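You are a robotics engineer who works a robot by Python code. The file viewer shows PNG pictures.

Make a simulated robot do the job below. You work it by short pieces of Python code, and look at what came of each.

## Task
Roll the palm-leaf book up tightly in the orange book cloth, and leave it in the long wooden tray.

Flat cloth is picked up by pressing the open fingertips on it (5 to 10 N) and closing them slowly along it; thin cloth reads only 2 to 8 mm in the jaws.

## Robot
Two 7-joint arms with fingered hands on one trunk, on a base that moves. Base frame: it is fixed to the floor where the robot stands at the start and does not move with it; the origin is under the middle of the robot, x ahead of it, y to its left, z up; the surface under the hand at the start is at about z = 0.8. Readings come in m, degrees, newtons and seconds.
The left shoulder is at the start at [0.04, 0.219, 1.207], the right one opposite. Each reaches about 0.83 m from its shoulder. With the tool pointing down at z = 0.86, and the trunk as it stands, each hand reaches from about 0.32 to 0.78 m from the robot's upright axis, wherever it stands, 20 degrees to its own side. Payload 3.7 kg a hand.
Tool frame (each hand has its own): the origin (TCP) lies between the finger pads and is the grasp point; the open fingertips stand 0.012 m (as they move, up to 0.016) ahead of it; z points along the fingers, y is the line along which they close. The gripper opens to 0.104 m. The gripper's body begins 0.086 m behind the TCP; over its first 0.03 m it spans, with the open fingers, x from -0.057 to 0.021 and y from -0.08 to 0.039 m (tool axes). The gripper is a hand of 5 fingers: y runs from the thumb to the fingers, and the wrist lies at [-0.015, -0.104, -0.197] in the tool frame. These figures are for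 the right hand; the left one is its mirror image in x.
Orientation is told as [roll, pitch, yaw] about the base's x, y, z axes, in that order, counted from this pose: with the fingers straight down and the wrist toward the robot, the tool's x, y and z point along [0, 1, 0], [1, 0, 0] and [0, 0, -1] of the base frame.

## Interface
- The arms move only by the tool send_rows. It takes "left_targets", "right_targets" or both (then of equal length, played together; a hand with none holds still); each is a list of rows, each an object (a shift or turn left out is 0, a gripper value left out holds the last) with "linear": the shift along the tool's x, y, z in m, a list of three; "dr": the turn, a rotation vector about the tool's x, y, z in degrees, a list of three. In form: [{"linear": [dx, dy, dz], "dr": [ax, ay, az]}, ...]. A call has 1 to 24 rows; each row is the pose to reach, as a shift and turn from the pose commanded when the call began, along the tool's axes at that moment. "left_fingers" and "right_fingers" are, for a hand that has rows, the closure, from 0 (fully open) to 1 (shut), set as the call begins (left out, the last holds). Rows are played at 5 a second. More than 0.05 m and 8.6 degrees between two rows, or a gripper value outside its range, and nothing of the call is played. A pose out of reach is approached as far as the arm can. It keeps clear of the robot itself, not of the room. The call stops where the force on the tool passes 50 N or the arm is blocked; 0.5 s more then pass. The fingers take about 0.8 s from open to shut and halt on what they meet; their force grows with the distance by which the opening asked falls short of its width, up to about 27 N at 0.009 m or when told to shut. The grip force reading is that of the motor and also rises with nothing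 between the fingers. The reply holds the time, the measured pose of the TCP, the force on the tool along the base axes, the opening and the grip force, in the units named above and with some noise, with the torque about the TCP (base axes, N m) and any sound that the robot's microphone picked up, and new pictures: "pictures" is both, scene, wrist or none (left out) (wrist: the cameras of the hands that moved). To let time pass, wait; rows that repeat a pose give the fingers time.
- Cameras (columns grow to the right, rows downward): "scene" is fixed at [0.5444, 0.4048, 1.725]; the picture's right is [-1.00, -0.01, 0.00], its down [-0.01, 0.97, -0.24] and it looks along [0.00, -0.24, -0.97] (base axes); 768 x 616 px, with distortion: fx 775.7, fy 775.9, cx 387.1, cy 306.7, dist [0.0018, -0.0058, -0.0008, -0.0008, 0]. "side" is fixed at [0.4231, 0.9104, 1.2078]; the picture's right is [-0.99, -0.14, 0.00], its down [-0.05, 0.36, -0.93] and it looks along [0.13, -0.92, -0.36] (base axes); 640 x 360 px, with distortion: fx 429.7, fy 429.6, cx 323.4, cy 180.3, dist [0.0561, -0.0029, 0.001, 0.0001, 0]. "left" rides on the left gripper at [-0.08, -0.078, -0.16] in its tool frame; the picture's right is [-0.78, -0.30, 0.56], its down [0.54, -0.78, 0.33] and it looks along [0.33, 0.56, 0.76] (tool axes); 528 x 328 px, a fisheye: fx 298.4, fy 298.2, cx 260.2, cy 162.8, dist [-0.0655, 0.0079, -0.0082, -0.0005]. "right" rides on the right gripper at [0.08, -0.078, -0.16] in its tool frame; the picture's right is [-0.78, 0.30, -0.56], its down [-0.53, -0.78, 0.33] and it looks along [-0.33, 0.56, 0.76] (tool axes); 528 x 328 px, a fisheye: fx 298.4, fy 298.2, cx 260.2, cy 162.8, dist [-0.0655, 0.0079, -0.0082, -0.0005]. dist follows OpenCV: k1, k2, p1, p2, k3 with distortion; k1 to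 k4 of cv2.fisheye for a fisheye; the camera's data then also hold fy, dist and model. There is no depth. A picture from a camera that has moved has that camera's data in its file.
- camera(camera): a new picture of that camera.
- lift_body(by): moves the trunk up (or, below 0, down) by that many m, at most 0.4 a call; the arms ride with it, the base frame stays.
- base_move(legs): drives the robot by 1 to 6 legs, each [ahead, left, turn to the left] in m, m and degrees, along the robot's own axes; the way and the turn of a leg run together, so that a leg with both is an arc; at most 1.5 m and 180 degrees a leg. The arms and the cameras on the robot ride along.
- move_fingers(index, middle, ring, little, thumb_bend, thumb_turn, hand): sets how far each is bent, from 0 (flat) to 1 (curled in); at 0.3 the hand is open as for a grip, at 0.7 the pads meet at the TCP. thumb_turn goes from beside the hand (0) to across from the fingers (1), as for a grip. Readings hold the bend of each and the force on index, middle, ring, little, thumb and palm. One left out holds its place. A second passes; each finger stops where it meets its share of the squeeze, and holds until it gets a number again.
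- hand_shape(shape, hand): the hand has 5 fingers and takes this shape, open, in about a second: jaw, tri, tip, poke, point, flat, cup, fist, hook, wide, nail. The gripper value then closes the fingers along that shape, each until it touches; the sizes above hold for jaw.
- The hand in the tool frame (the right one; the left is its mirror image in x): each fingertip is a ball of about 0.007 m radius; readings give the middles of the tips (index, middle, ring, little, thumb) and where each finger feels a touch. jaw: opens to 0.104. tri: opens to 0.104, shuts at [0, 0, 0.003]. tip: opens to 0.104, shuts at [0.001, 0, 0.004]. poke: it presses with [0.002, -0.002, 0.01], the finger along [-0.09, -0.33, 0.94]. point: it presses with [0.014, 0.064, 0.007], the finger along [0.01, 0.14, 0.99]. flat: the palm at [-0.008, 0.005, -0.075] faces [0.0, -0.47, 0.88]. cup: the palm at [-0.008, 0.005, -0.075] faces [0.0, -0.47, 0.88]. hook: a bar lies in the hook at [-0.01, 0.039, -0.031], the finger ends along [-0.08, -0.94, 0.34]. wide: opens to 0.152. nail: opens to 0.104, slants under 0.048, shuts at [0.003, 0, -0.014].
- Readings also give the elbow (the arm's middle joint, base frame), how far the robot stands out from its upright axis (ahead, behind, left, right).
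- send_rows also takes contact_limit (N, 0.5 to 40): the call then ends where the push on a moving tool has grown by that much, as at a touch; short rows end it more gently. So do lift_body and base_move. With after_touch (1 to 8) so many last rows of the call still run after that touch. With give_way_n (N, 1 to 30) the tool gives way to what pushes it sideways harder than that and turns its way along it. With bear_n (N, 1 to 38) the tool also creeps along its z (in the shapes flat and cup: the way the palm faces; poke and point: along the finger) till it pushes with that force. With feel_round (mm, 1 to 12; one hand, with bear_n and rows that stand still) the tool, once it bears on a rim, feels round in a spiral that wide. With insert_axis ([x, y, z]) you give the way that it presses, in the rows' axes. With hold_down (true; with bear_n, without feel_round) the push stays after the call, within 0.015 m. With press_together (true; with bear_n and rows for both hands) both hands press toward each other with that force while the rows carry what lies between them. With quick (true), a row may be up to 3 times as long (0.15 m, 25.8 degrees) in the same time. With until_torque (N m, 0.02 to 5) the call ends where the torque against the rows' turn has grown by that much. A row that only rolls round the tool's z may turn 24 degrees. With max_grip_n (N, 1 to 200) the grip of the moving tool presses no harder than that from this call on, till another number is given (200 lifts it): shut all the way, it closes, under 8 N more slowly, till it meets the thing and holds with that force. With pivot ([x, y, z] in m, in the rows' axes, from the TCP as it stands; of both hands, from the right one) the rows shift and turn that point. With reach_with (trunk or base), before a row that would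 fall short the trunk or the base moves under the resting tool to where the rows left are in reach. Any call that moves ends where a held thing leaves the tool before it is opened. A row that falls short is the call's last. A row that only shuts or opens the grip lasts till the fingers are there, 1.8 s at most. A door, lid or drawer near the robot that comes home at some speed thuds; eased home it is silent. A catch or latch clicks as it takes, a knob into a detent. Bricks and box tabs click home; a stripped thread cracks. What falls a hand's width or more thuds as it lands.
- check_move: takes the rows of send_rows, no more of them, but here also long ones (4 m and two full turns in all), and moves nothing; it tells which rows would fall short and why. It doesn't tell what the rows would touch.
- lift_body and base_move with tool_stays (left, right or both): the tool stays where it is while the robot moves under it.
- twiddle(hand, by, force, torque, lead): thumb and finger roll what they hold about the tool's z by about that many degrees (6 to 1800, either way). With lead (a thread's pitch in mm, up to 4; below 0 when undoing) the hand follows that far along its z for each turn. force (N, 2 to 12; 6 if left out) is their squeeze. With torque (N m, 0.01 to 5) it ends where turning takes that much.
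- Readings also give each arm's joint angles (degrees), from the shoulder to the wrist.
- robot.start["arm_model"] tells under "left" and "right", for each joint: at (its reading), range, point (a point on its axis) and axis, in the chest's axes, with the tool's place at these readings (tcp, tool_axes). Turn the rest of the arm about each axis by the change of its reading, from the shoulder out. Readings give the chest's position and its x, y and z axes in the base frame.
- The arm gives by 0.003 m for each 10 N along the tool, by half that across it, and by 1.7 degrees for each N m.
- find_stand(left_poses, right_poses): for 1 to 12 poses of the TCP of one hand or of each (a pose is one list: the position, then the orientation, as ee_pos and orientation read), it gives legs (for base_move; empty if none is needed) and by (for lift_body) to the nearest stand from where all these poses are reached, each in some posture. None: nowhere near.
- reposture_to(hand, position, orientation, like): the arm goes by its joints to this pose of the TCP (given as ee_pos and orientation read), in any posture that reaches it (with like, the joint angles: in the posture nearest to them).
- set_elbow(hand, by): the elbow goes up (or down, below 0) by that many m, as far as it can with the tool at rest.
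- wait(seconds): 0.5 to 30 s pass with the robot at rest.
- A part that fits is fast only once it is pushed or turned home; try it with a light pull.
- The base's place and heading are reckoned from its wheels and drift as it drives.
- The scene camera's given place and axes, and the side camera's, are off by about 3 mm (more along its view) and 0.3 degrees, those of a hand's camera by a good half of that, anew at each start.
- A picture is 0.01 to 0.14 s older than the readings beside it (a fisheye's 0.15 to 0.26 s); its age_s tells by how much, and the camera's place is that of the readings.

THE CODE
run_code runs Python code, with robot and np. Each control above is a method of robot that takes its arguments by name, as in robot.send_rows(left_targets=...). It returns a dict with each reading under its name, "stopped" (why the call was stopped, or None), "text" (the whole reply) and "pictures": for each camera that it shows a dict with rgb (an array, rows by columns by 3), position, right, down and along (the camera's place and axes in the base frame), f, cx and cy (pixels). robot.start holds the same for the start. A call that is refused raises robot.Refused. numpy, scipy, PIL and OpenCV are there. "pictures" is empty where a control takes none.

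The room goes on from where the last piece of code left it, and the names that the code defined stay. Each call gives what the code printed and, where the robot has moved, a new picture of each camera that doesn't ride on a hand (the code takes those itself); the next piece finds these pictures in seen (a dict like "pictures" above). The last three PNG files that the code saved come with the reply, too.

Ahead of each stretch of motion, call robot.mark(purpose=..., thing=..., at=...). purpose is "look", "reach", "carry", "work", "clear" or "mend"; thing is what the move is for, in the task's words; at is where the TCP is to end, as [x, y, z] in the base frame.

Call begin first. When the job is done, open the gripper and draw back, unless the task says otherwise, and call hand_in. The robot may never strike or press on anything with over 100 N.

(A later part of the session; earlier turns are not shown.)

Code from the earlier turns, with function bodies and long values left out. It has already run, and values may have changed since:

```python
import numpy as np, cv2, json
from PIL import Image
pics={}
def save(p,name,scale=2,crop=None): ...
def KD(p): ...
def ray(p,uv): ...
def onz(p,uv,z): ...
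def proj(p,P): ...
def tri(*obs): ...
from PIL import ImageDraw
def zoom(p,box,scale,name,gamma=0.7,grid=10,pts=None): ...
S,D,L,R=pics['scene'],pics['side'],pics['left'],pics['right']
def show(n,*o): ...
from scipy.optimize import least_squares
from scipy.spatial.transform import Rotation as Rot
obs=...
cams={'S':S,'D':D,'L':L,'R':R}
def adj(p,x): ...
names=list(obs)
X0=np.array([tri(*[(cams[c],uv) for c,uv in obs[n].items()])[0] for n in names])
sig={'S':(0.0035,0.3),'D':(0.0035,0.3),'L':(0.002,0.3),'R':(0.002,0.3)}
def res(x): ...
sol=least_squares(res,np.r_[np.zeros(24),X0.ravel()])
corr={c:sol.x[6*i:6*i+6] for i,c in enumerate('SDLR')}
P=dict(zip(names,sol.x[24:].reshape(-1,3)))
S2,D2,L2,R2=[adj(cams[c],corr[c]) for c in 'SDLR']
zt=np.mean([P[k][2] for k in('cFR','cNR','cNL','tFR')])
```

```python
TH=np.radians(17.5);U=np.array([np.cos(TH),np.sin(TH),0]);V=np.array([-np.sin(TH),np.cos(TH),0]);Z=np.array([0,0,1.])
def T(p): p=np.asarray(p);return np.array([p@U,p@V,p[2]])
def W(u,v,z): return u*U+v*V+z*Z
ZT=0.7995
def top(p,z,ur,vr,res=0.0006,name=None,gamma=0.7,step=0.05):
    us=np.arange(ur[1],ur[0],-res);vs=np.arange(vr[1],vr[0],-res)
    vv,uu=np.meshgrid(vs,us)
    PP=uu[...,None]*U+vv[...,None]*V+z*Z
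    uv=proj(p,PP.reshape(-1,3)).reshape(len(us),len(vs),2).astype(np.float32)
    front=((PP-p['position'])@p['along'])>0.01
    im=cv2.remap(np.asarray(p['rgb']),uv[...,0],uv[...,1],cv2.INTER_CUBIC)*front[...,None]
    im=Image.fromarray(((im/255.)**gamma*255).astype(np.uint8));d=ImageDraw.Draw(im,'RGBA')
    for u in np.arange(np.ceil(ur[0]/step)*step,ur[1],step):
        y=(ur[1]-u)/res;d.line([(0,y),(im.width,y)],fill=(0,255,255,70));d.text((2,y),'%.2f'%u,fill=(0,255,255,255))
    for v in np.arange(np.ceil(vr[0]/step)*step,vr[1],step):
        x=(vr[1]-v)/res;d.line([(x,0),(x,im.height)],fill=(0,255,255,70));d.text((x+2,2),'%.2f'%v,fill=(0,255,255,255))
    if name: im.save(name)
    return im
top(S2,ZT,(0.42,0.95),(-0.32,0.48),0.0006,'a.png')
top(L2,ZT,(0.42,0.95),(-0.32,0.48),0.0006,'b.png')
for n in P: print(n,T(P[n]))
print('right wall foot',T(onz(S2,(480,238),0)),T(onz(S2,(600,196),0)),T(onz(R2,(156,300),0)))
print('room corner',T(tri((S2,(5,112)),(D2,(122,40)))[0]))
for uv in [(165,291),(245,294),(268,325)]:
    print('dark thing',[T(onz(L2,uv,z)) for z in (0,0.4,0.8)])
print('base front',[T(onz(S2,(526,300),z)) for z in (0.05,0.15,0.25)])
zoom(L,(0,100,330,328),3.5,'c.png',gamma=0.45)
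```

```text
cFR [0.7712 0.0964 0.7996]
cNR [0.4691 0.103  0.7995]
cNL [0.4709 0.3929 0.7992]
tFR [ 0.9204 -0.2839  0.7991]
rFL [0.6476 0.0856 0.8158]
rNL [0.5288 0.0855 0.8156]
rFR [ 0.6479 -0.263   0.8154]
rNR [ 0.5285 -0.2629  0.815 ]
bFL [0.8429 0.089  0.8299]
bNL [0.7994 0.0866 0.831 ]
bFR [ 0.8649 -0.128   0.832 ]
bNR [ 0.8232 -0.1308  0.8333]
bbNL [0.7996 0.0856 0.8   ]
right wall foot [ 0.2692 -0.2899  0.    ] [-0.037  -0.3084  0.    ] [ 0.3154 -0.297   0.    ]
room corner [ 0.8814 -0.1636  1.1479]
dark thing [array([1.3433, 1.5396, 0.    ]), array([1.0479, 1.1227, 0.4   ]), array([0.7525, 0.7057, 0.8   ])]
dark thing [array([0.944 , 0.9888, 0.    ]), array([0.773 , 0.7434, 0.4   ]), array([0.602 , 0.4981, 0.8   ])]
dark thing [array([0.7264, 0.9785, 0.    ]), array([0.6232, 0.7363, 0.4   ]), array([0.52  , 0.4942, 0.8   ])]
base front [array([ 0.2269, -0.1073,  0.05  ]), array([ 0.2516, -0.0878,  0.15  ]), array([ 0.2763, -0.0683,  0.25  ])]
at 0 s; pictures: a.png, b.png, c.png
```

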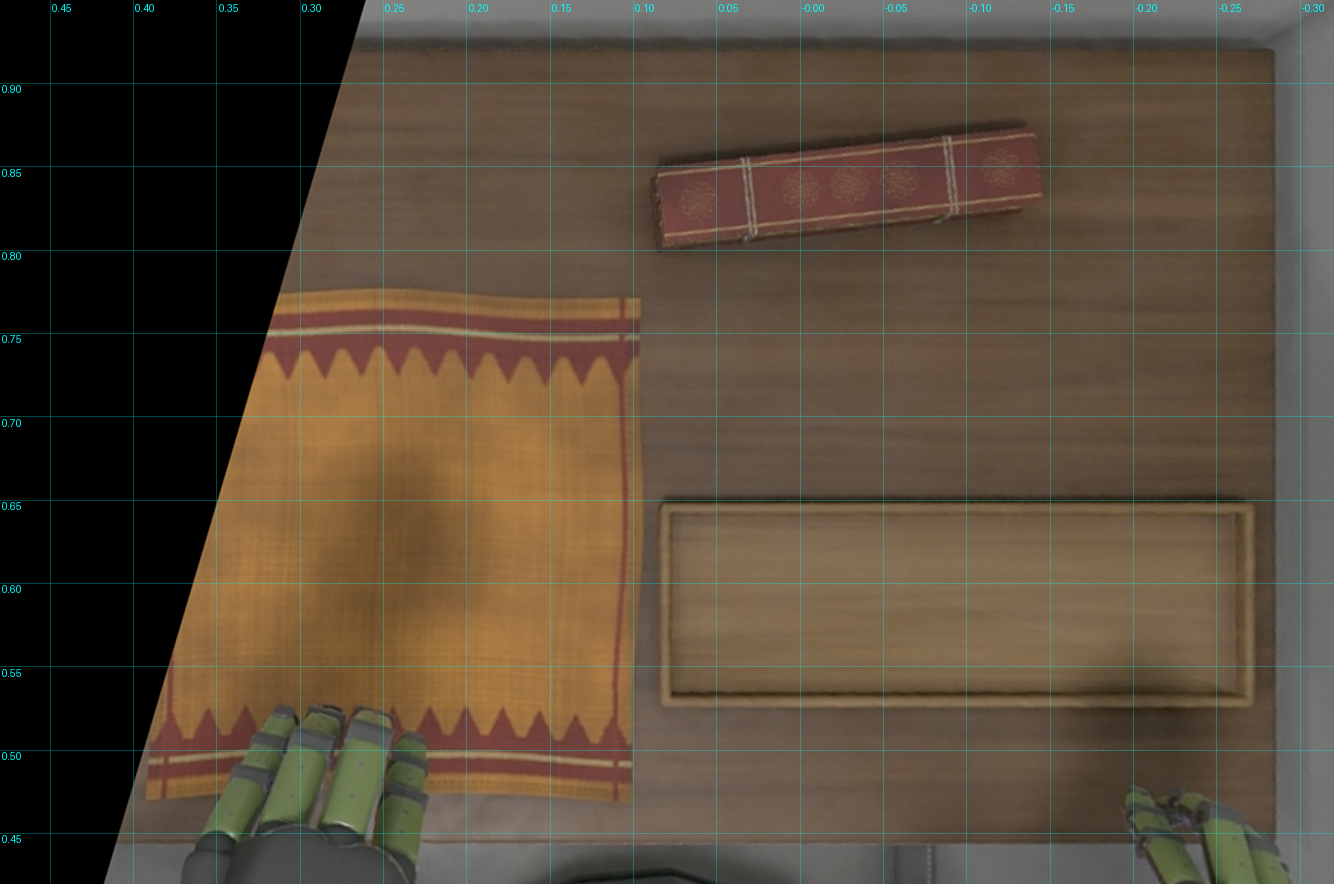

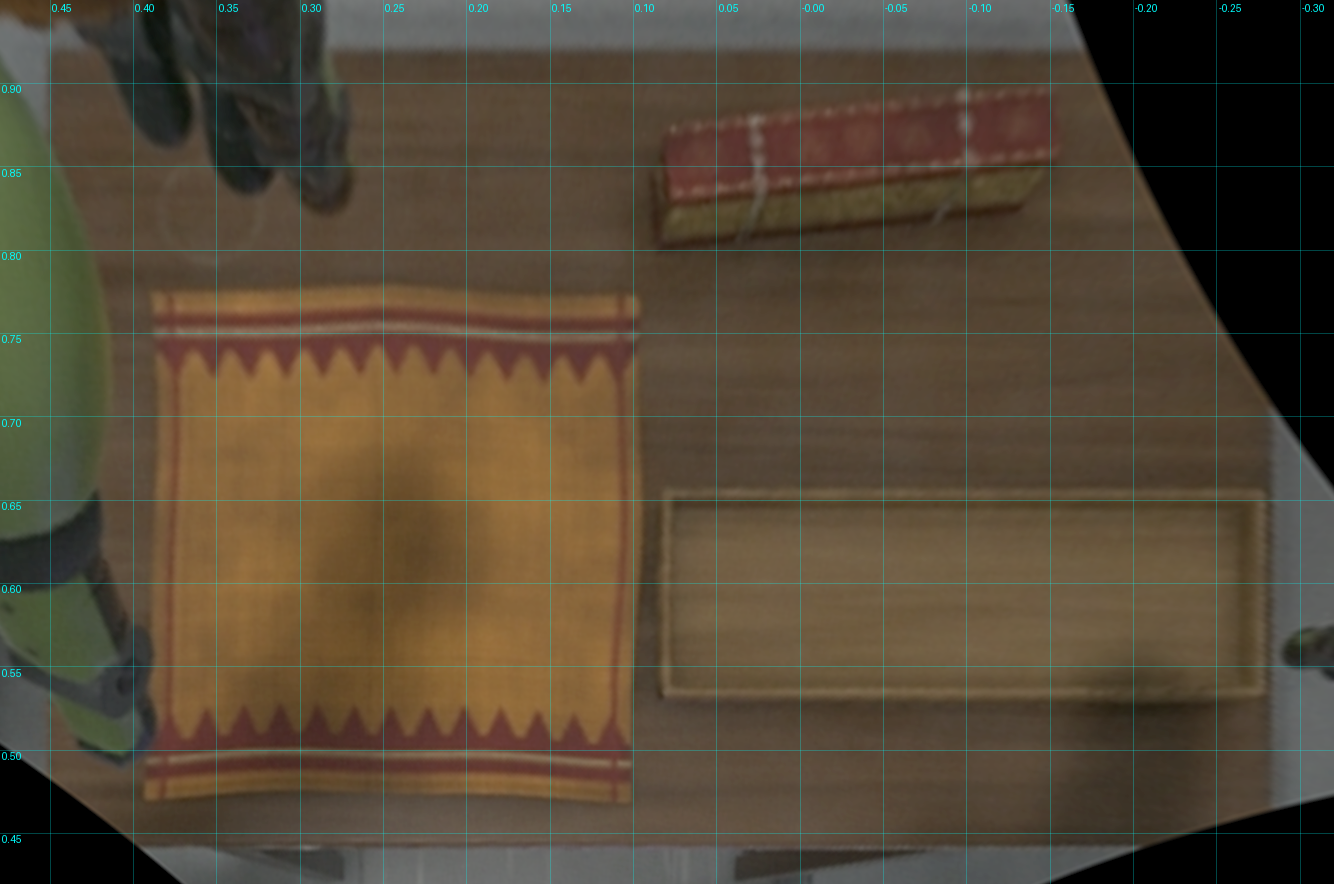

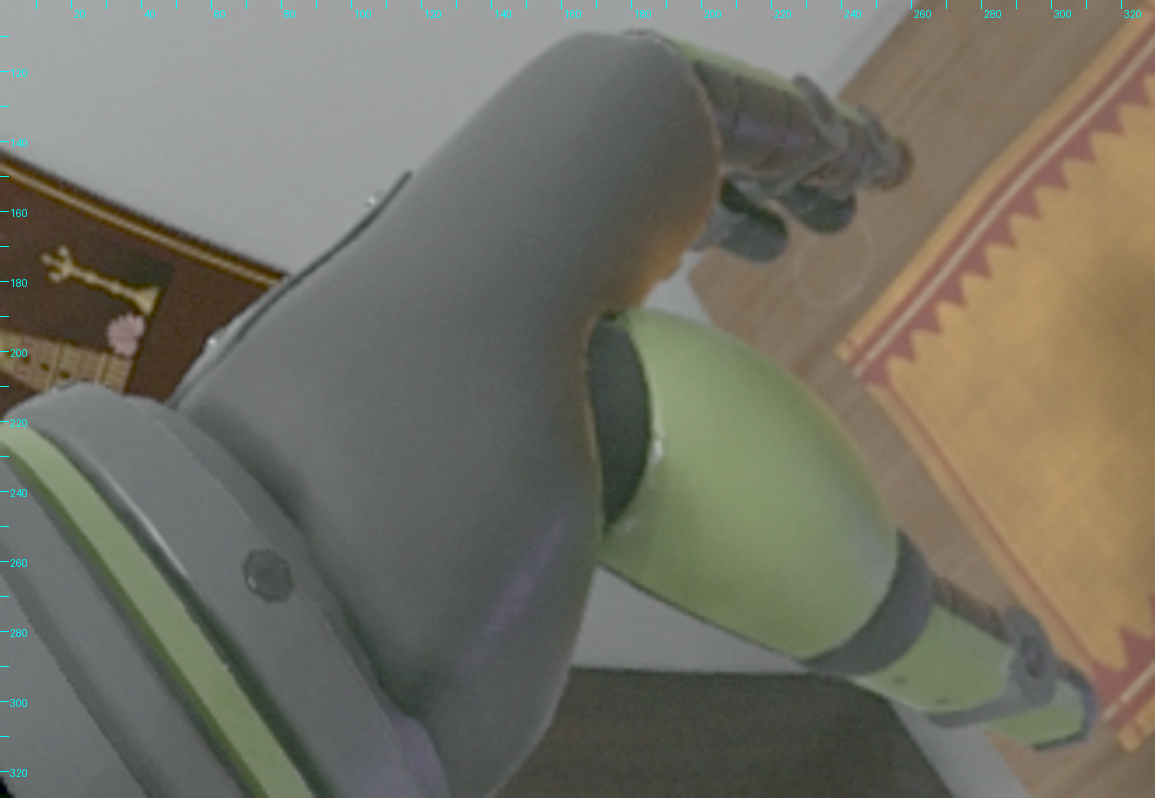

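```python
AM=robot.start['arm_model']
R0=np.array([[0,1,0],[1,0,0],[0,0,-1.]]).T
def ori2R(o): return Rot.from_euler('xyz',o,degrees=True).as_matrix()@R0
def R2ori(Rm): return Rot.from_matrix(Rm@R0.T).as_euler('xyz',degrees=True)
RT=Rot.from_euler('z',TH).as_matrix()
def RTab(roll=0,pitch=0,yaw=0): return RT@ori2R([roll,pitch,yaw])
def fk(h,q):
    m=AM[h];Rm=np.eye(3);t=np.zeros(3);pts=[]
    for i in range(7):
        p=np.array(m['point'][i]);a=np.array(m['axis'][i]);a=a/np.linalg.norm(a)
        pts.append(Rm@p+t)
        Ri=Rot.from_rotvec(a*np.radians(q[i]-m['at'][i])).as_matrix()
        t=t+Rm@(p-Ri@p);Rm=Rm@Ri
    return Rm@np.array(m['tcp'])+t,Rm@np.array(m['tool_axes']).T,pts
def ik(h,p,Rm,q0,w=0.0003):
    lo,hi=np.array(AM[h]['range']).T
    def f(q):
        a,b,_=fk(h,q);return np.r_[(a-p)*10,Rot.from_matrix(b@Rm.T).as_rotvec(),w*np.radians(q-q0)*10]
    s=least_squares(f,np.clip(q0,lo+1,hi-1),bounds=(lo,hi))
    a,b,pts=fk(h,s.x)
    return s.x,np.linalg.norm(a-p),pts
def test(h,u0,v0,zc,p,o):
    q0=np.array([30,25,-10,80,0,-60,0.])
    q,e,pts=ik(h,np.array(p)-[u0,v0,zc],ori2R(o),q0)
    print(h,p,o,'q',np.round(q),'err %.4f'%e,'elbow',np.round(pts[3]+[u0,v0,zc],3))
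for u0 in (0.10,0.14):
    print(u0)
    for h,p,o in [('right',(0.833,-0.016,0.822),(0,0,6)),('right',(0.833,-0.016,0.822),(0,-12,6)),('right',(0.662,0.25,0.824),(0,0,0)),('right',(0.662,0.25,0.824),(0,-12,0)),
        ('right',(0.745,0.14,0.812),(0,0,0)),('left',(0.745,0.35,0.812),(0,0,0)),('right',(0.62,0.14,0.85),(0,-35,0)),('right',(0.50,0.14,0.812),(0,0,0)),('right',(0.63,0.14,0.95),(0,10,0)),('right',(0.74,0.14,0.83),(0,25,0)),('right',(0.48,-0.085,0.88),(0,0,0)),('right',(0.588,-0.085,0.83),(0,0,0))]:
        test(h,u0,0.24,1.207,p,o)
```

```text
0.1
right (0.833, -0.016, 0.822) (0, 0, 6) q [ 68.   6.  -7.   8.  19. -36. -16.] err 0.0039 elbow [ 0.439 -0.011  1.107]
right (0.833, -0.016, 0.822) (0, -12, 6) q [ 53.   8.  -6.  32.  21. -38. -16.] err 0.0000 elbow [ 0.403 -0.024  1.036]
right (0.662, 0.25, 0.824) (0, 0, 0) q [ 30. -14. -24.  75. -16. -75.  27.] err 0.0000 elbow [0.306 0.102 0.95 ]
right (0.662, 0.25, 0.824) (0, -12, 0) q [ 22. -13. -27.  82. -25. -64.  31.] err 0.0000 elbow [0.269 0.096 0.928]
right (0.745, 0.14, 0.812) (0, 0, 0) q [ 41.  -4. -15.  59.  -4. -64.  17.] err 0.0000 elbow [0.359 0.049 0.98 ]
left (0.745, 0.35, 0.812) (0, 0, 0) q [ 40.  -3. -15.  60.  -2. -64.  16.] err 0.0000 elbow [0.357 0.435 0.979]
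right (0.62, 0.14, 0.85) (0, -35, 0) q [ -3.  -8. -14. 107. -27. -35.  19.] err 0.0000 elbow [0.14  0.066 0.893]
right (0.5, 0.14, 0.812) (0, 0, 0) q [ -1.   3. -24. 120. -13. -84.  22.] err 0.0000 elbow [0.152 0.012 0.89 ]
right (0.63, 0.14, 0.95) (0, 10, 0) q [  39.   -4.  -16.   96.   -0. -108.   17.] err 0.0000 elbow [0.352 0.044 0.973]
right (0.74, 0.14, 0.83) (0, 25, 0) q [ 71.  -9. -11.   8.   5. -66.  12.] err 0.0015 elbow [0.441 0.073 1.127]
right (0.48, -0.085, 0.88) (0, 0, 0) q [ -6.  25.  14. 130.  28. -89.   5.] err 0.0000 elbow [ 0.128 -0.118  0.92 ]
right (0.588, -0.085, 0.83) (0, 0, 0) q [ 10.  25.   2. 104.  23. -77.   4.] err 0.0000 elbow [ 0.208 -0.114  0.927]
0.14
right (0.833, -0.016, 0.822) (0, 0, 6) q [ 52.   9.  -7.  40.  16. -55. -10.] err 0.0000 elbow [ 0.438 -0.027  1.029]
right (0.833, -0.016, 0.822) (0, -12, 6) q [ 41.  12.  -9.  55.  20. -46.  -8.] err 0.0000 elbow [ 0.399 -0.042  0.986]
right (0.662, 0.25, 0.824) (0, 0, 0) q [ 23. -13. -27.  86. -18. -79.  28.] err 0.0000 elbow [0.314 0.098 0.931]
right (0.662, 0.25, 0.824) (0, -12, 0) q [ 15. -11. -29.  91. -27. -67.  31.] err 0.0000 elbow [0.276 0.091 0.914]
right (0.745, 0.14, 0.812) (0, 0, 0) q [ 33.  -3. -17.  73.  -5. -70.  18.] err 0.0000 elbow [0.365 0.041 0.951]
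left (0.745, 0.35, 0.812) (0, 0, 0) q [ 32.  -2. -16.  74.  -3. -70.  17.] err 0.0000 elbow [0.364 0.443 0.95 ]
right (0.62, 0.14, 0.85) (0, -35, 0) q [-11.  -8. -15. 114. -29. -35.  18.] err 0.0000 elbow [0.139 0.068 0.896]
right (0.5, 0.14, 0.812) (0, 0, 0) q [ -8.   4. -26. 126. -16. -84.  23.] err 0.0000 elbow [0.155 0.007 0.89 ]
right (0.63, 0.14, 0.95) (0, 10, 0) q [  34.   -3.  -17.  106.   -1. -113.   17.] err 0.0000 elbow [0.37  0.043 0.955]
right (0.74, 0.14, 0.83) (0, 25, 0) q [ 54.  -7. -12.  43.   3. -85.  13.] err 0.0000 elbow [0.443 0.06  1.036]
right (0.48, -0.085, 0.88) (0, 0, 0) q [-14.  22.  20. 137.  29. -89.   4.] err 0.0000 elbow [ 0.128 -0.109  0.92 ]
right (0.588, -0.085, 0.83) (0, 0, 0) q [  2.  25.   5. 112.  24. -78.   5.] err 0.0000 elbow [ 0.21  -0.118  0.922]
at 0 s; pictures: none, as the robot has not moved
```

```python
tgt=W(0.112,0.24,0)[:2]-np.array([-0.0001,-0.0011]);turn=17.3
a=np.radians(0.2+turn/2);k=np.sinc(np.radians(turn/2)/np.pi)
leg=[float((np.cos(a)*tgt[0]+np.sin(a)*tgt[1])/k),float((-np.sin(a)*tgt[0]+np.cos(a)*tgt[1])/k),turn]
print(leg)
robot.mark(purpose='reach',thing='palm-leaf book',at=[float(x) for x in W(0.112+0.4535,0.27,0.98)])
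r=robot.base_move(legs=[leg])
print(r['text'])
def cam(c):
    p=robot.camera(camera=c)['pictures'][c]
    if c=='scene': p=adj(p,corr['S'])
    if c=='side': p=adj(p,corr['D'])
    return p
Lp,Rp=cam('left'),cam('right')
save(Lp,'left.png',2);save(Rp,'right.png',2)
print(T(np.r_[r['robot x, y, heading'][:2],0]))
```

```text
[0.07518382216056656, 0.2561581945905701, 17.3]
clock: 2.7
left_ee_pos: [0.2955, 0.7513, 1.1261]
left_orientation: [-0.1, 0.1, 17.1]
left_contact_force: [0.0, 0.0, -0.7]
left_torque: [-0.02, 0.02, 0.01]
left_grip_width: 0.1037
left_grip_force: 0.0
left_shape: jaw
left_bend: [0.3, 0.3, 0.3, 0.3, 0.3, 0.97]
left_finger forces: [0.0, 0.0, 0.1, 0.0, 0.0, 0.0]
left_fingertips: [[-0.0055, 0.0589, 0.0036], [0.0105, 0.0591, 0.0041], [0.0279, 0.0598, -0.0001], [0.0431, 0.057, -0.0186], [0.0001, -0.0595, 0.0016]]
left_joint angles: [15.5, 83.6, 14.3, 122.6, 81.0, -87.1, 30.8]
left_elbow: [-0.0589, 0.7942, 1.1818]
right_ee_pos: [0.4588, 0.4249, 0.9797]
right_orientation: [-0.1, 0.1, 17.2]
right_contact_force: [0.2, 0.2, 0.3]
right_torque: [-0.01, 0.03, 0.01]
right_grip_width: 0.1037
right_grip_force: 0.2
right_shape: jaw
right_bend: [0.3, 0.3, 0.3, 0.3, 0.3, 0.97]
right_finger forces: [0.0, 0.0, 0.0, 0.0, 0.1, 0.1]
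right_fingertips: [[0.0064, 0.0575, 0.0026], [-0.0103, 0.0593, 0.0034], [-0.028, 0.0594, -0.0003], [-0.0428, 0.0571, -0.019], [-0.0004, -0.0598, 0.0019]]
right_joint angles: [35.5, -10.1, -39.6, 109.6, -9.6, -114.6, 35.9]
right_elbow: [0.3009, 0.1829, 0.9608]
trunk travel left (down, up): [-0.443, 0.028]
robot x, y, heading: [0.034, 0.2607, 17.0]
stands out: [0.528, 0.312, 0.607, 0.278]
chest position: [0.0358, 0.2659, 1.2074]
chest axes: [[0.9558, 0.2939, -0.0014], [-0.2939, 0.9558, -0.0027], [0.0006, 0.003, 1.0]]
[0.1108 0.2384 0.    ]
at 3 s; pictures: scene, side, left.png, right.png
```

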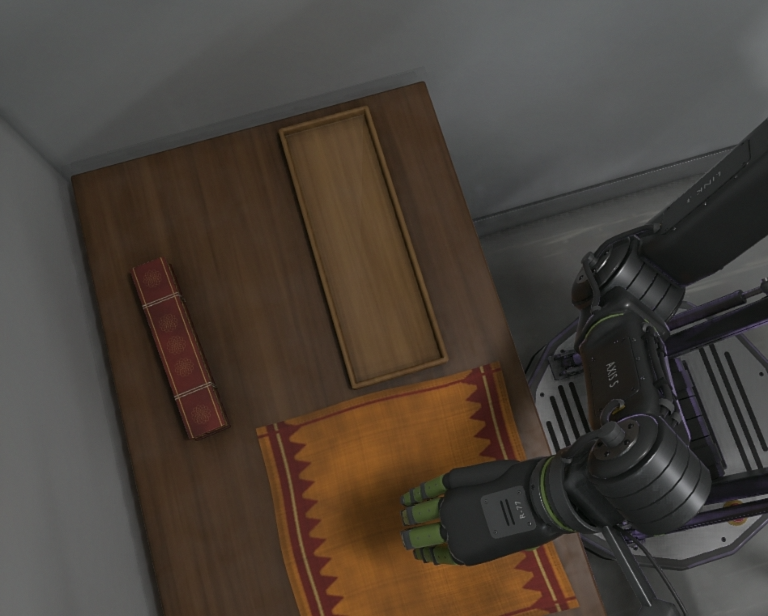

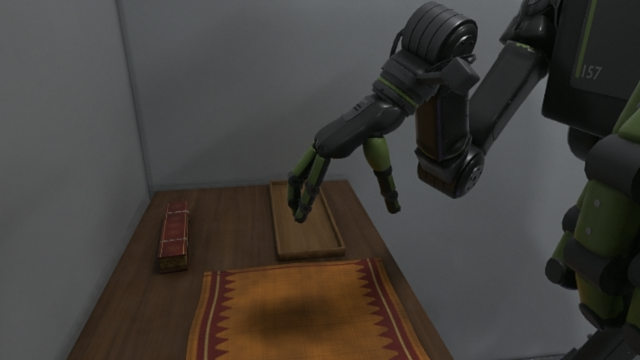

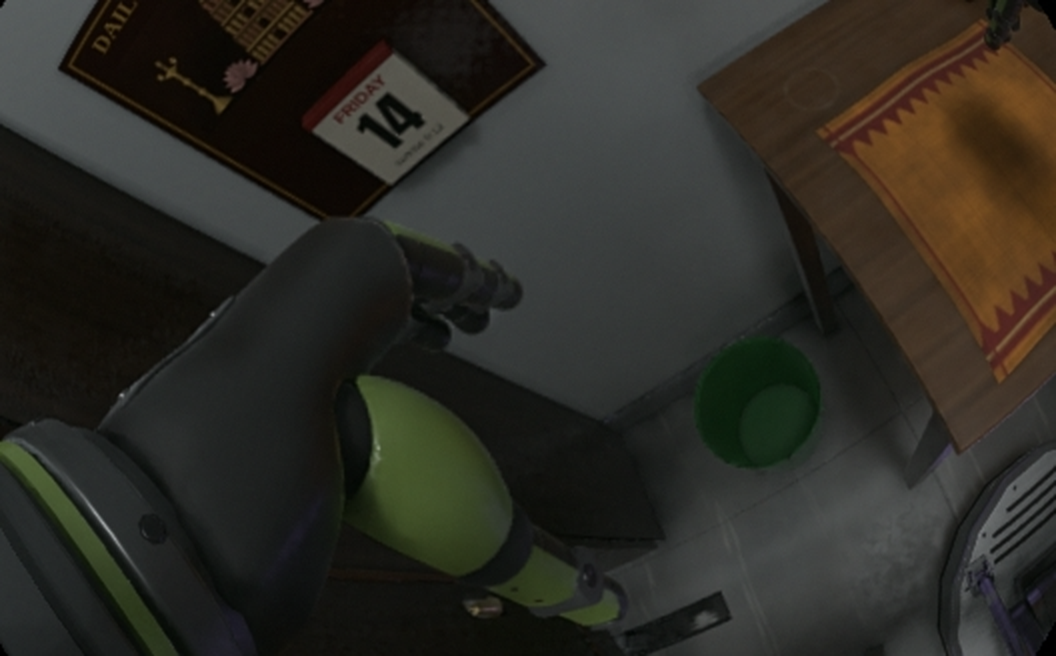

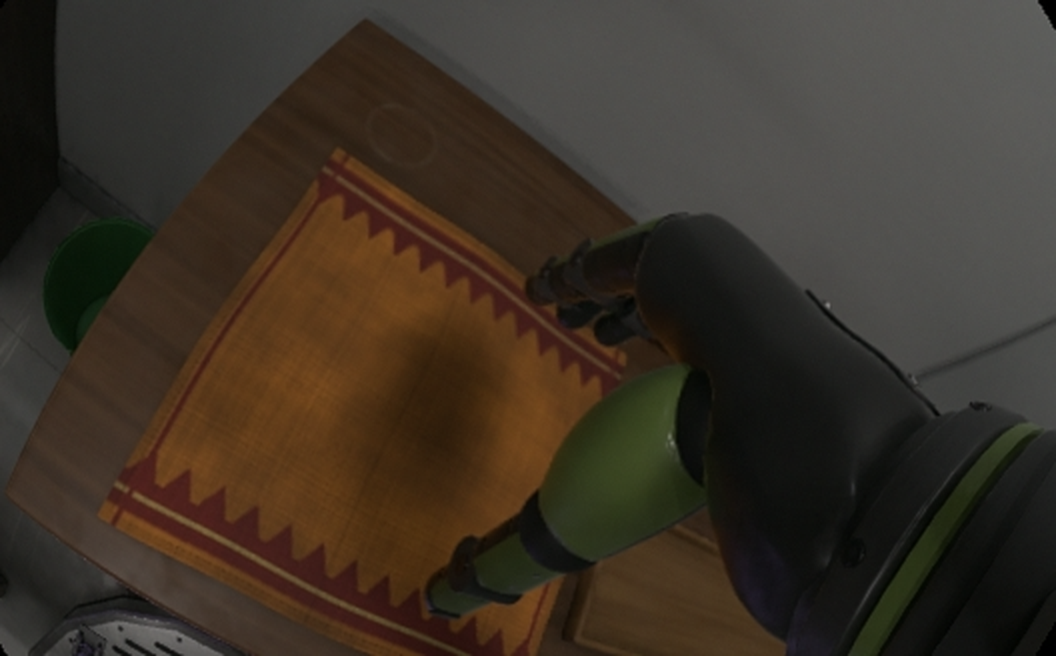

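```python
def camR(p): return np.stack([p['right'],p['down'],p['along']],1)
loc={}
for c,k in(('left','L'),('right','R')):
    Rm=camR(cams[k]);loc[c]=(Rm.T@corr[k][:3],Rm.T@corr[k][3:])
def fixh(c,p):
    Rm=camR(p);return adj(p,np.r_[Rm@loc[c][0],Rm@loc[c][1]])
L3,R3=fixh('left',Lp),fixh('right',Rp)
top(L3,ZT,(0.42,0.95),(0.0,0.48),0.0005,'a.png')
top(R3,ZT,(0.42,0.95),(0.0,0.48),0.0005,'b.png')
top(L2,ZT,(0.42,0.95),(0.0,0.48),0.0005,'c.png')
```

```text
at 3 s; pictures: a.png, b.png, c.png
```

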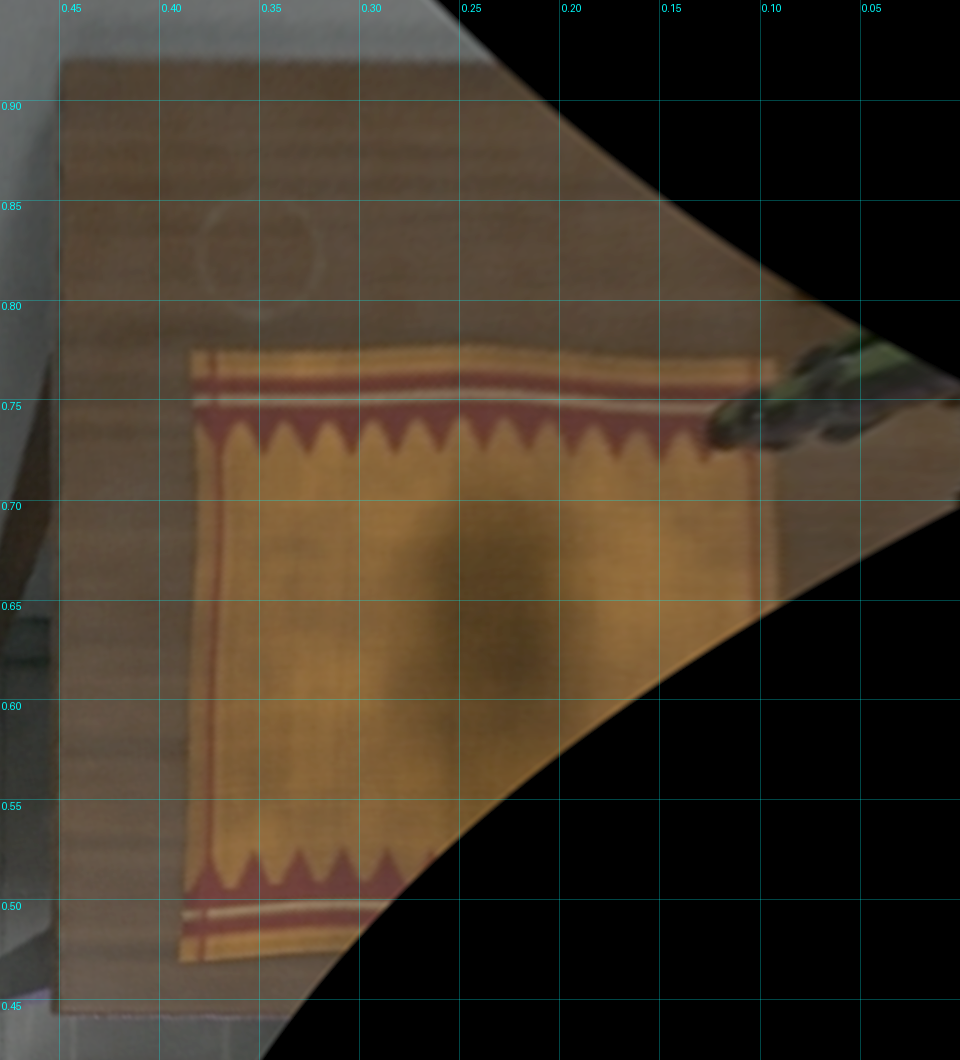

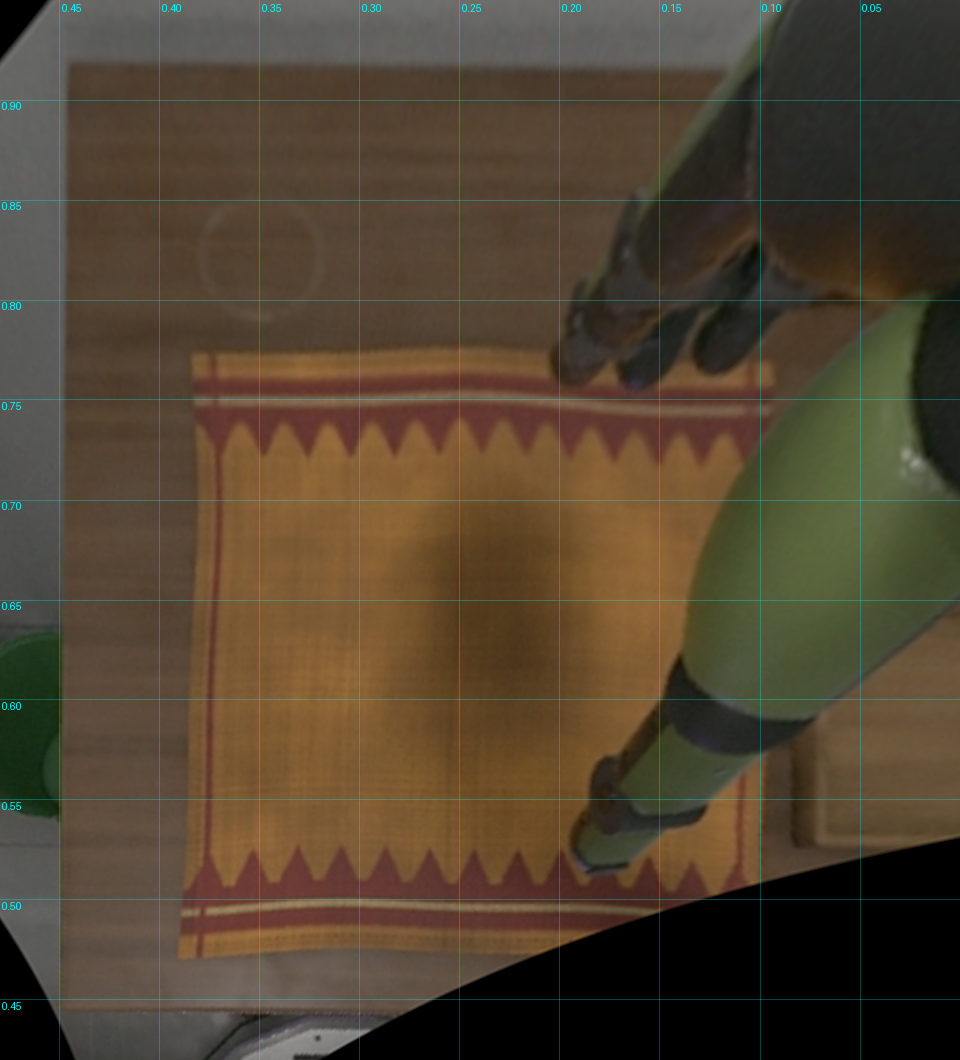

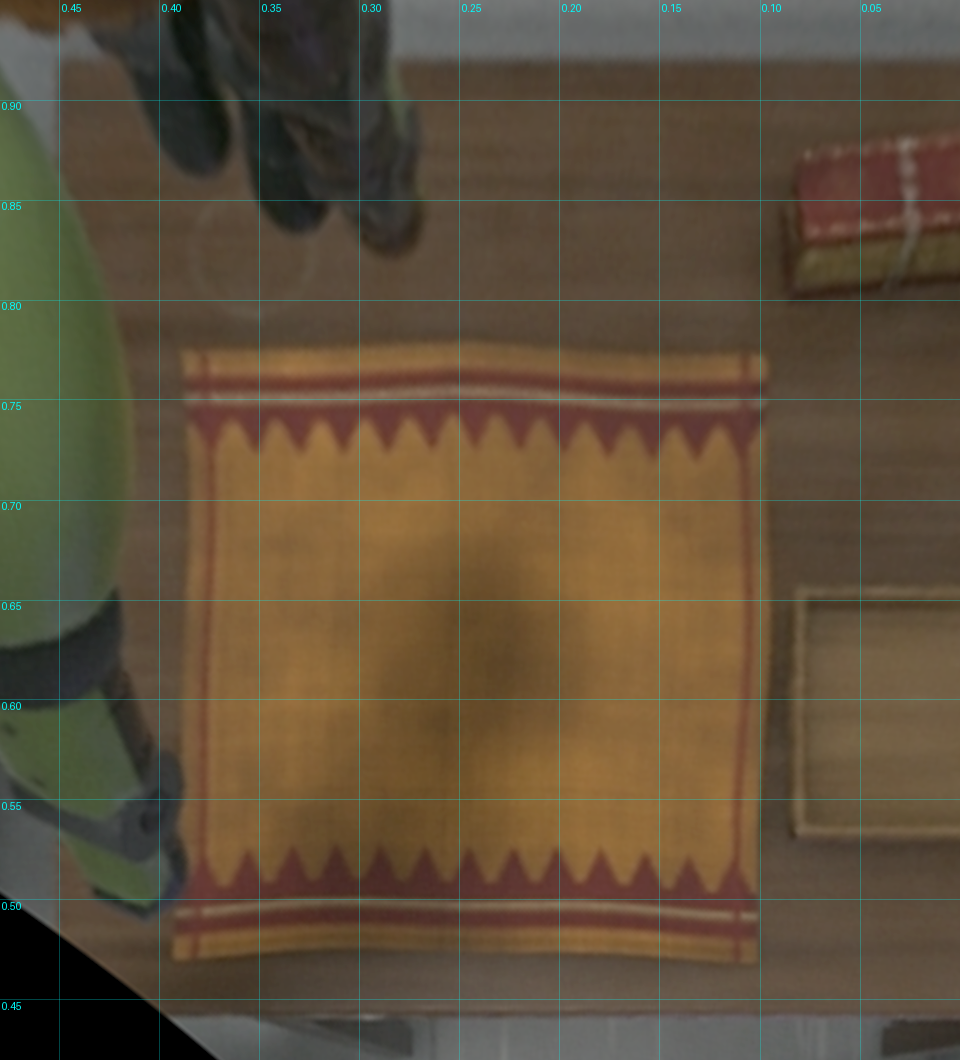

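```python
from scipy.interpolate import CubicSpline, PchipInterpolator
DR=-0.001*U-0.0035*V
def cam(c):
    p=robot.camera(camera=c)['pictures'][c]
    return fixc(c,p)
def fixc(c,p):
    if c=='scene': p=adj(p,corr['S']+np.r_[DR,0,0,0])
    elif c=='side': p=adj(p,corr['D']+np.r_[DR,0,0,0])
    else: p=fixh(c,p)
    return p
last=r
def tabpose(h,r=None):
    r=r or last
    Rm=ori2R(r[h+'_orientation'])
    return np.r_[T(r[h+'_ee_pos']),R2ori(RT.T@Rm)]
cmd={h:tabpose(h) for h in('left','right')}
def sync(*hs):
    for h in hs or ('left','right'): cmd[h]=tabpose(h)
def rows_from(h,poses):
    c=cmd[h];p0=W(*c[:3]);Rc=RTab(*c[3:]);out=[]
    for q in poses:
        out.append({'linear':[float(x) for x in Rc.T@(W(*q[:3])-p0)],'dr':[float(x) for x in Rot.from_matrix(Rc.T@RTab(*q[3:])).as_rotvec(degrees=True)]})
    return out
def ease(n,a=0.3,b=0.3):
    t=np.linspace(0,1,2001);v=np.ones_like(t)
    if a>0: v*=np.sin(np.clip(t/a,0,1)*np.pi/2)**1.5
    if b>0: v*=np.sin(np.clip((1-t)/b,0,1)*np.pi/2)**1.5
    s=np.cumsum(v);s=(s-s[0])/(s[-1]-s[0]);return np.interp(np.arange(1,n+1)/n,t,s)
def path(h,wps,n,a=0.3,b=0.35):
    Pts=np.array([cmd[h]]+[np.array(w,float) for w in wps])
    d=np.linalg.norm(np.diff(Pts,axis=0)*[1,1,1,.002,.002,.002],axis=1)+1e-6
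    s=np.r_[0,np.cumsum(d)];s/=s[-1]
    f=PchipInterpolator(s,Pts,axis=0)
    ss=np.linspace(0,1,1000);Q=f(ss);l=np.r_[0,np.cumsum(np.linalg.norm(np.diff(Q,axis=0)*[1,1,1,.002,.002,.002],axis=1)+1e-9)];l/=l[-1]
    return f(np.interp(ease(n,a,b),l,ss))
def brief(r,hs=('left','right')):
    print('t',r['clock'],'stopped',r['stopped'])
    for h in hs:
        print(h,'pose',np.round(tabpose(h,r),4),'F',np.round(T(r[h+'_contact_force']),1),'w',r[h+'_grip_width'],'gf',r[h+'_grip_force'],'ff',r[h+'_finger forces'],'\n   q',r[h+'_joint angles'],'elbow',np.round(T(r[h+'_elbow']),3))
    extra=[l for l in r['text'].split('\n') if not l.startswith(('left_','right_','clock','trunk tr','robot x','stands out','chest'))]
    if extra: print(extra)
def send(paths,fing=None,check=False,**kw):
    global last
    a={}
    for h,ps in paths.items():
        a[h+'_targets']=rows_from(h,ps)
    if check:
        for h,ps in paths.items():
            Q=np.vstack([cmd[h],ps]);print(h,'max step',np.linalg.norm(np.diff(Q[:,:3],axis=0),axis=1).max(),np.linalg.norm(np.diff(Q[:,3:],axis=0),axis=1).max())
        rr=robot.check_move(**a);print(rr['text'] if isinstance(rr,dict) and 'text' in rr else rr);return
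    for h,c in (fing or {}).items(): a[h+'_fingers']=float(c)
    last=robot.send_rows(**a,**kw)
    for h,ps in paths.items():
        cmd[h]=np.array(ps[-1],float)
        if last['stopped']: sync(h)
    brief(last,list(paths));return last
def mark(purpose,thing,q): robot.mark(purpose=purpose,thing=thing,at=[float(x) for x in W(*q[:3])])
print(cmd)
G=np.array([0.8315,-0.0205,0.8245,0,-6,6])
pa=path('right',[[0.76,0.05,0.94,0,-5,5],G+[-0.004,0.002,0.05,0,0,0],G],17,b=0.45)
print(np.round(pa,3))
send({'right':pa},check=True)
```

```text
{'left': array([ 0.5077,  0.6277,  1.1261, -0.1   ,  0.1   , -0.4   ]), 'right': array([ 0.5653,  0.2673,  0.9797, -0.1   ,  0.1   , -0.3   ])}
[[ 0.567  0.265  0.98  -0.099  0.041 -0.238]
 [ 0.575  0.256  0.98  -0.092 -0.22   0.035]
 [ 0.591  0.238  0.979 -0.08  -0.714  0.553]
 [ 0.613  0.212  0.977 -0.063 -1.394  1.266]
 [ 0.639  0.182  0.974 -0.045 -2.158  2.065]
 [ 0.666  0.152  0.969 -0.029 -2.9    2.838]
 [ 0.693  0.122  0.962 -0.015 -3.587  3.552]
 [ 0.72   0.092  0.954 -0.006 -4.214  4.198]
 [ 0.748  0.063  0.945 -0.001 -4.774  4.77 ]
 [ 0.775  0.034  0.933  0.    -5.253  5.254]
 [ 0.799  0.009  0.916  0.    -5.637  5.639]
 [ 0.819 -0.011  0.895  0.    -5.913  5.913]
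 [ 0.828 -0.019  0.869  0.    -6.     6.   ]
 [ 0.831 -0.02   0.847  0.    -6.     6.   ]
 [ 0.831 -0.02   0.833  0.    -6.     6.   ]
 [ 0.831 -0.02   0.826  0.    -6.     6.   ]
 [ 0.832 -0.021  0.824  0.    -6.     6.   ]]
right max step 0.04109631834361393 1.105771577728966
every row is in reach
right fingertips at the last pose, as now bent (base frame): [[0.848, 0.256, 0.829], [0.856, 0.241, 0.828], [0.863, 0.225, 0.832], [0.865, 0.21, 0.851], [0.744, 0.204, 0.818]]
at 3 s; pictures: scene, side
```

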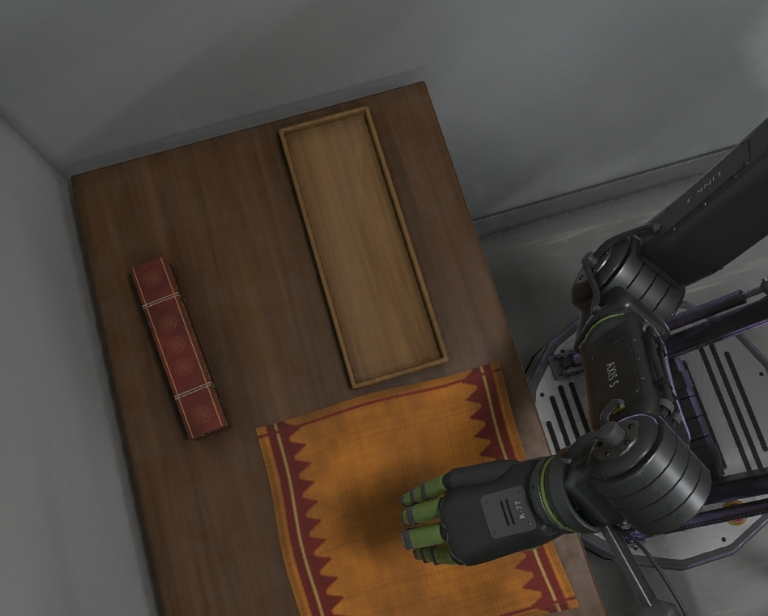

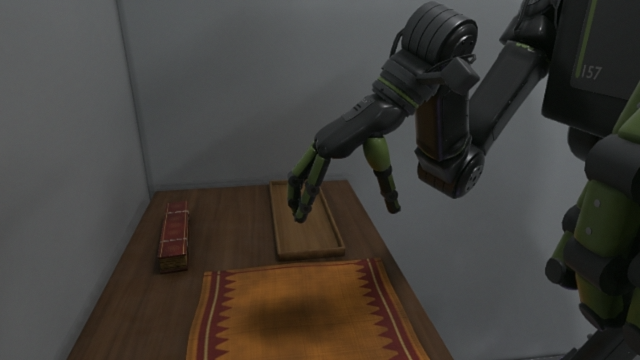

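```python
mark('reach','palm-leaf book',G)
r=send({'right':pa},{'right':0.25})
print(r['right_fingertips'])
Rp=cam('right');zoom(Rp,(0,0,528,328),2.2,'right.png',grid=20)
```

```text
t 6.6 stopped None
right pose [ 0.8352 -0.0206  0.8383 -0.3    -8.3     5.9   ] F [-2.4 -1.2 15.7] w 0.0758 gf 0.0 ff [0.6, 15.3, 0.0, 0.0, 0.0, 0.0] 
   q [55.9, 16.2, -31.2, 37.3, 36.0, -42.0, -2.6] elbow [ 0.413 -0.059  1.051]
["right joints allow a turn about the tool's z of: [50.0, -10.0]"]
[[0.0061, 0.0466, 0.0036], [-0.0114, 0.0448, 0.0028], [-0.0273, 0.0474, 0.0], [-0.0425, 0.0483, -0.0137], [0.0007, -0.0469, 0.0026]]
at 7 s; pictures: scene, side, right.png
```

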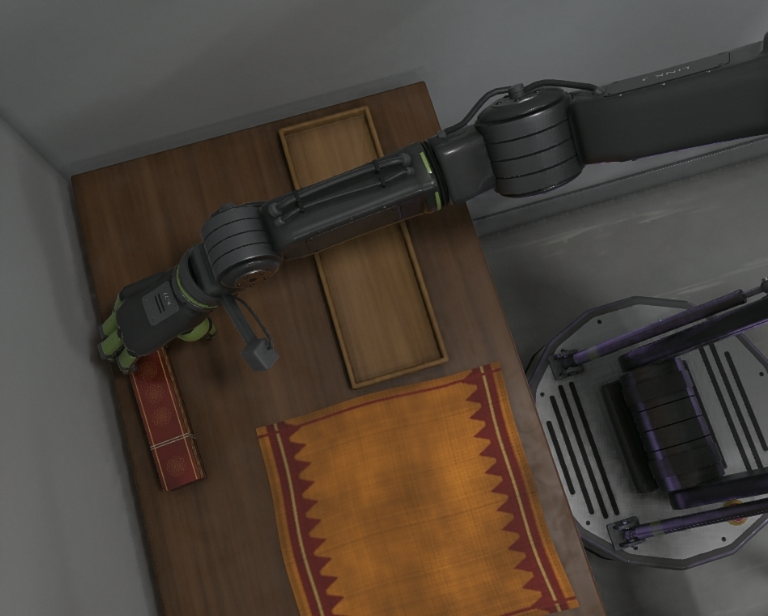

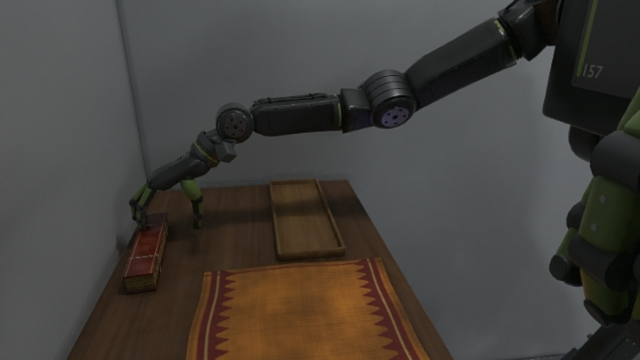

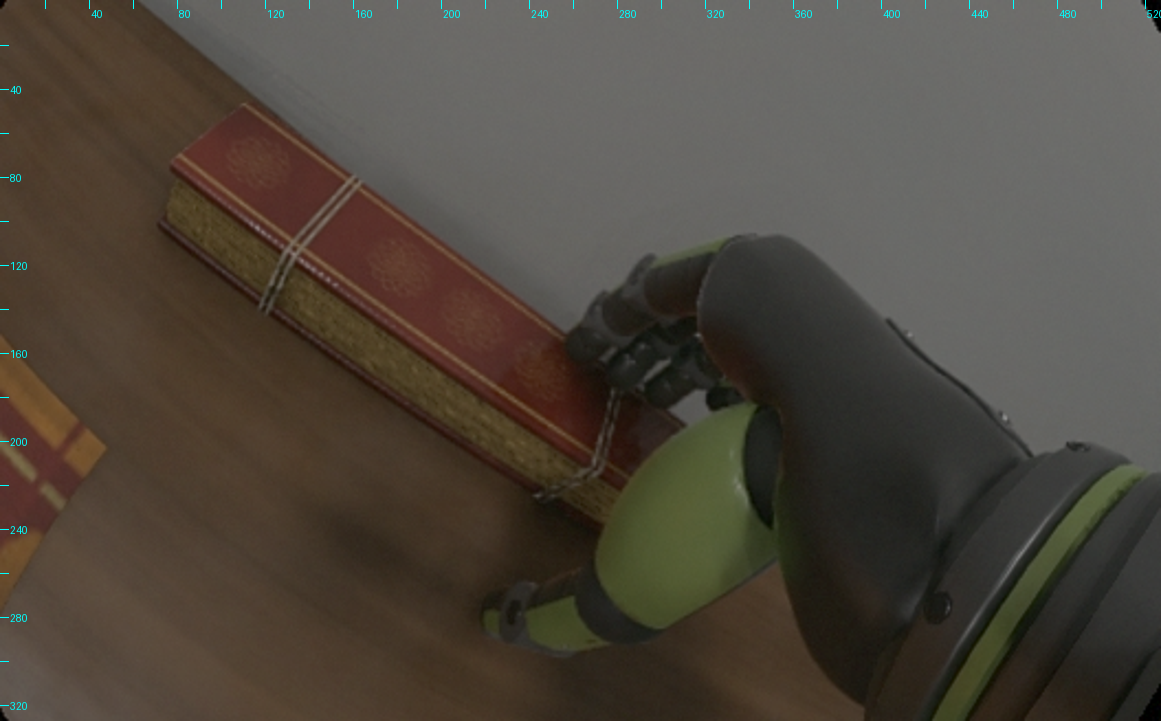

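```python
Sp,Dp=cam('scene'),cam('side')
top(Sp,0.8315,(0.74,0.98),(-0.14,0.2),0.0003,'a.png',step=0.02)
top(Rp,0.8315,(0.74,0.98),(-0.14,0.2),0.0003,'b.png',step=0.02)
zoom(Dp,(100,170,240,310),7,'c.png')
print(r['text'])
```

```text
clock: 6.6
left_ee_pos: [0.2947, 0.7506, 1.1255]
left_orientation: [0.0, 0.0, 17.1]
left_contact_force: [0.0, 0.7, 0.8]
left_torque: [0.01, 0.01, 0.0]
left_grip_width: 0.1037
left_grip_force: 0.1
left_shape: jaw
left_bend: [0.3, 0.3, 0.3, 0.3, 0.3, 0.97]
left_finger forces: [0.0, 0.0, 0.0, 0.1, 0.1, 0.1]
left_fingertips: [[-0.0055, 0.0589, 0.0036], [0.0105, 0.0591, 0.0041], [0.0279, 0.0598, -0.0001], [0.0431, 0.057, -0.0186], [0.0001, -0.0595, 0.0016]]
left_joint angles: [15.3, 83.2, 14.4, 122.4, 80.7, -87.2, 30.5]
left_elbow: [-0.0576, 0.7936, 1.1798]
right_ee_pos: [0.8027, 0.2315, 0.8383]
right_orientation: [-0.3, -8.3, 23.4]
right_contact_force: [-1.9, -1.9, 15.7]
right_torque: [0.19, -0.71, -0.01]
right_grip_width: 0.0758
right_grip_force: 0.0
right_shape: jaw
right_bend: [0.4, 0.41, 0.4, 0.4, 0.41, 0.99]
right_finger forces: [0.6, 15.3, 0.0, 0.0, 0.0, 0.0]
right_fingertips: [[0.0061, 0.0466, 0.0036], [-0.0114, 0.0448, 0.0028], [-0.0273, 0.0474, 0.0], [-0.0425, 0.0483, -0.0137], [0.0007, -0.0469, 0.0026]]
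right_touch: [[0.0082, 0.0473, 0.0106], [-0.0097, 0.0453, 0.0111], -, -, -]
right_joint angles: [55.9, 16.2, -31.2, 37.3, 36.0, -42.0, -2.6]
right_elbow: [0.4115, 0.068, 1.0509]
right joints allow a turn about the tool's z of: [50.0, -10.0]
trunk travel left (down, up): [-0.443, 0.028]
robot x, y, heading: [0.0339, 0.2606, 17.0]
stands out: [0.793, 0.313, 0.606, 0.365]
chest position: [0.0328, 0.2647, 1.2066]
chest axes: [[0.9559, 0.2937, 0.0008], [-0.2937, 0.9559, -0.0019], [-0.0013, 0.0016, 1.0]]
at 7 s; pictures: a.png, b.png, c.png
```

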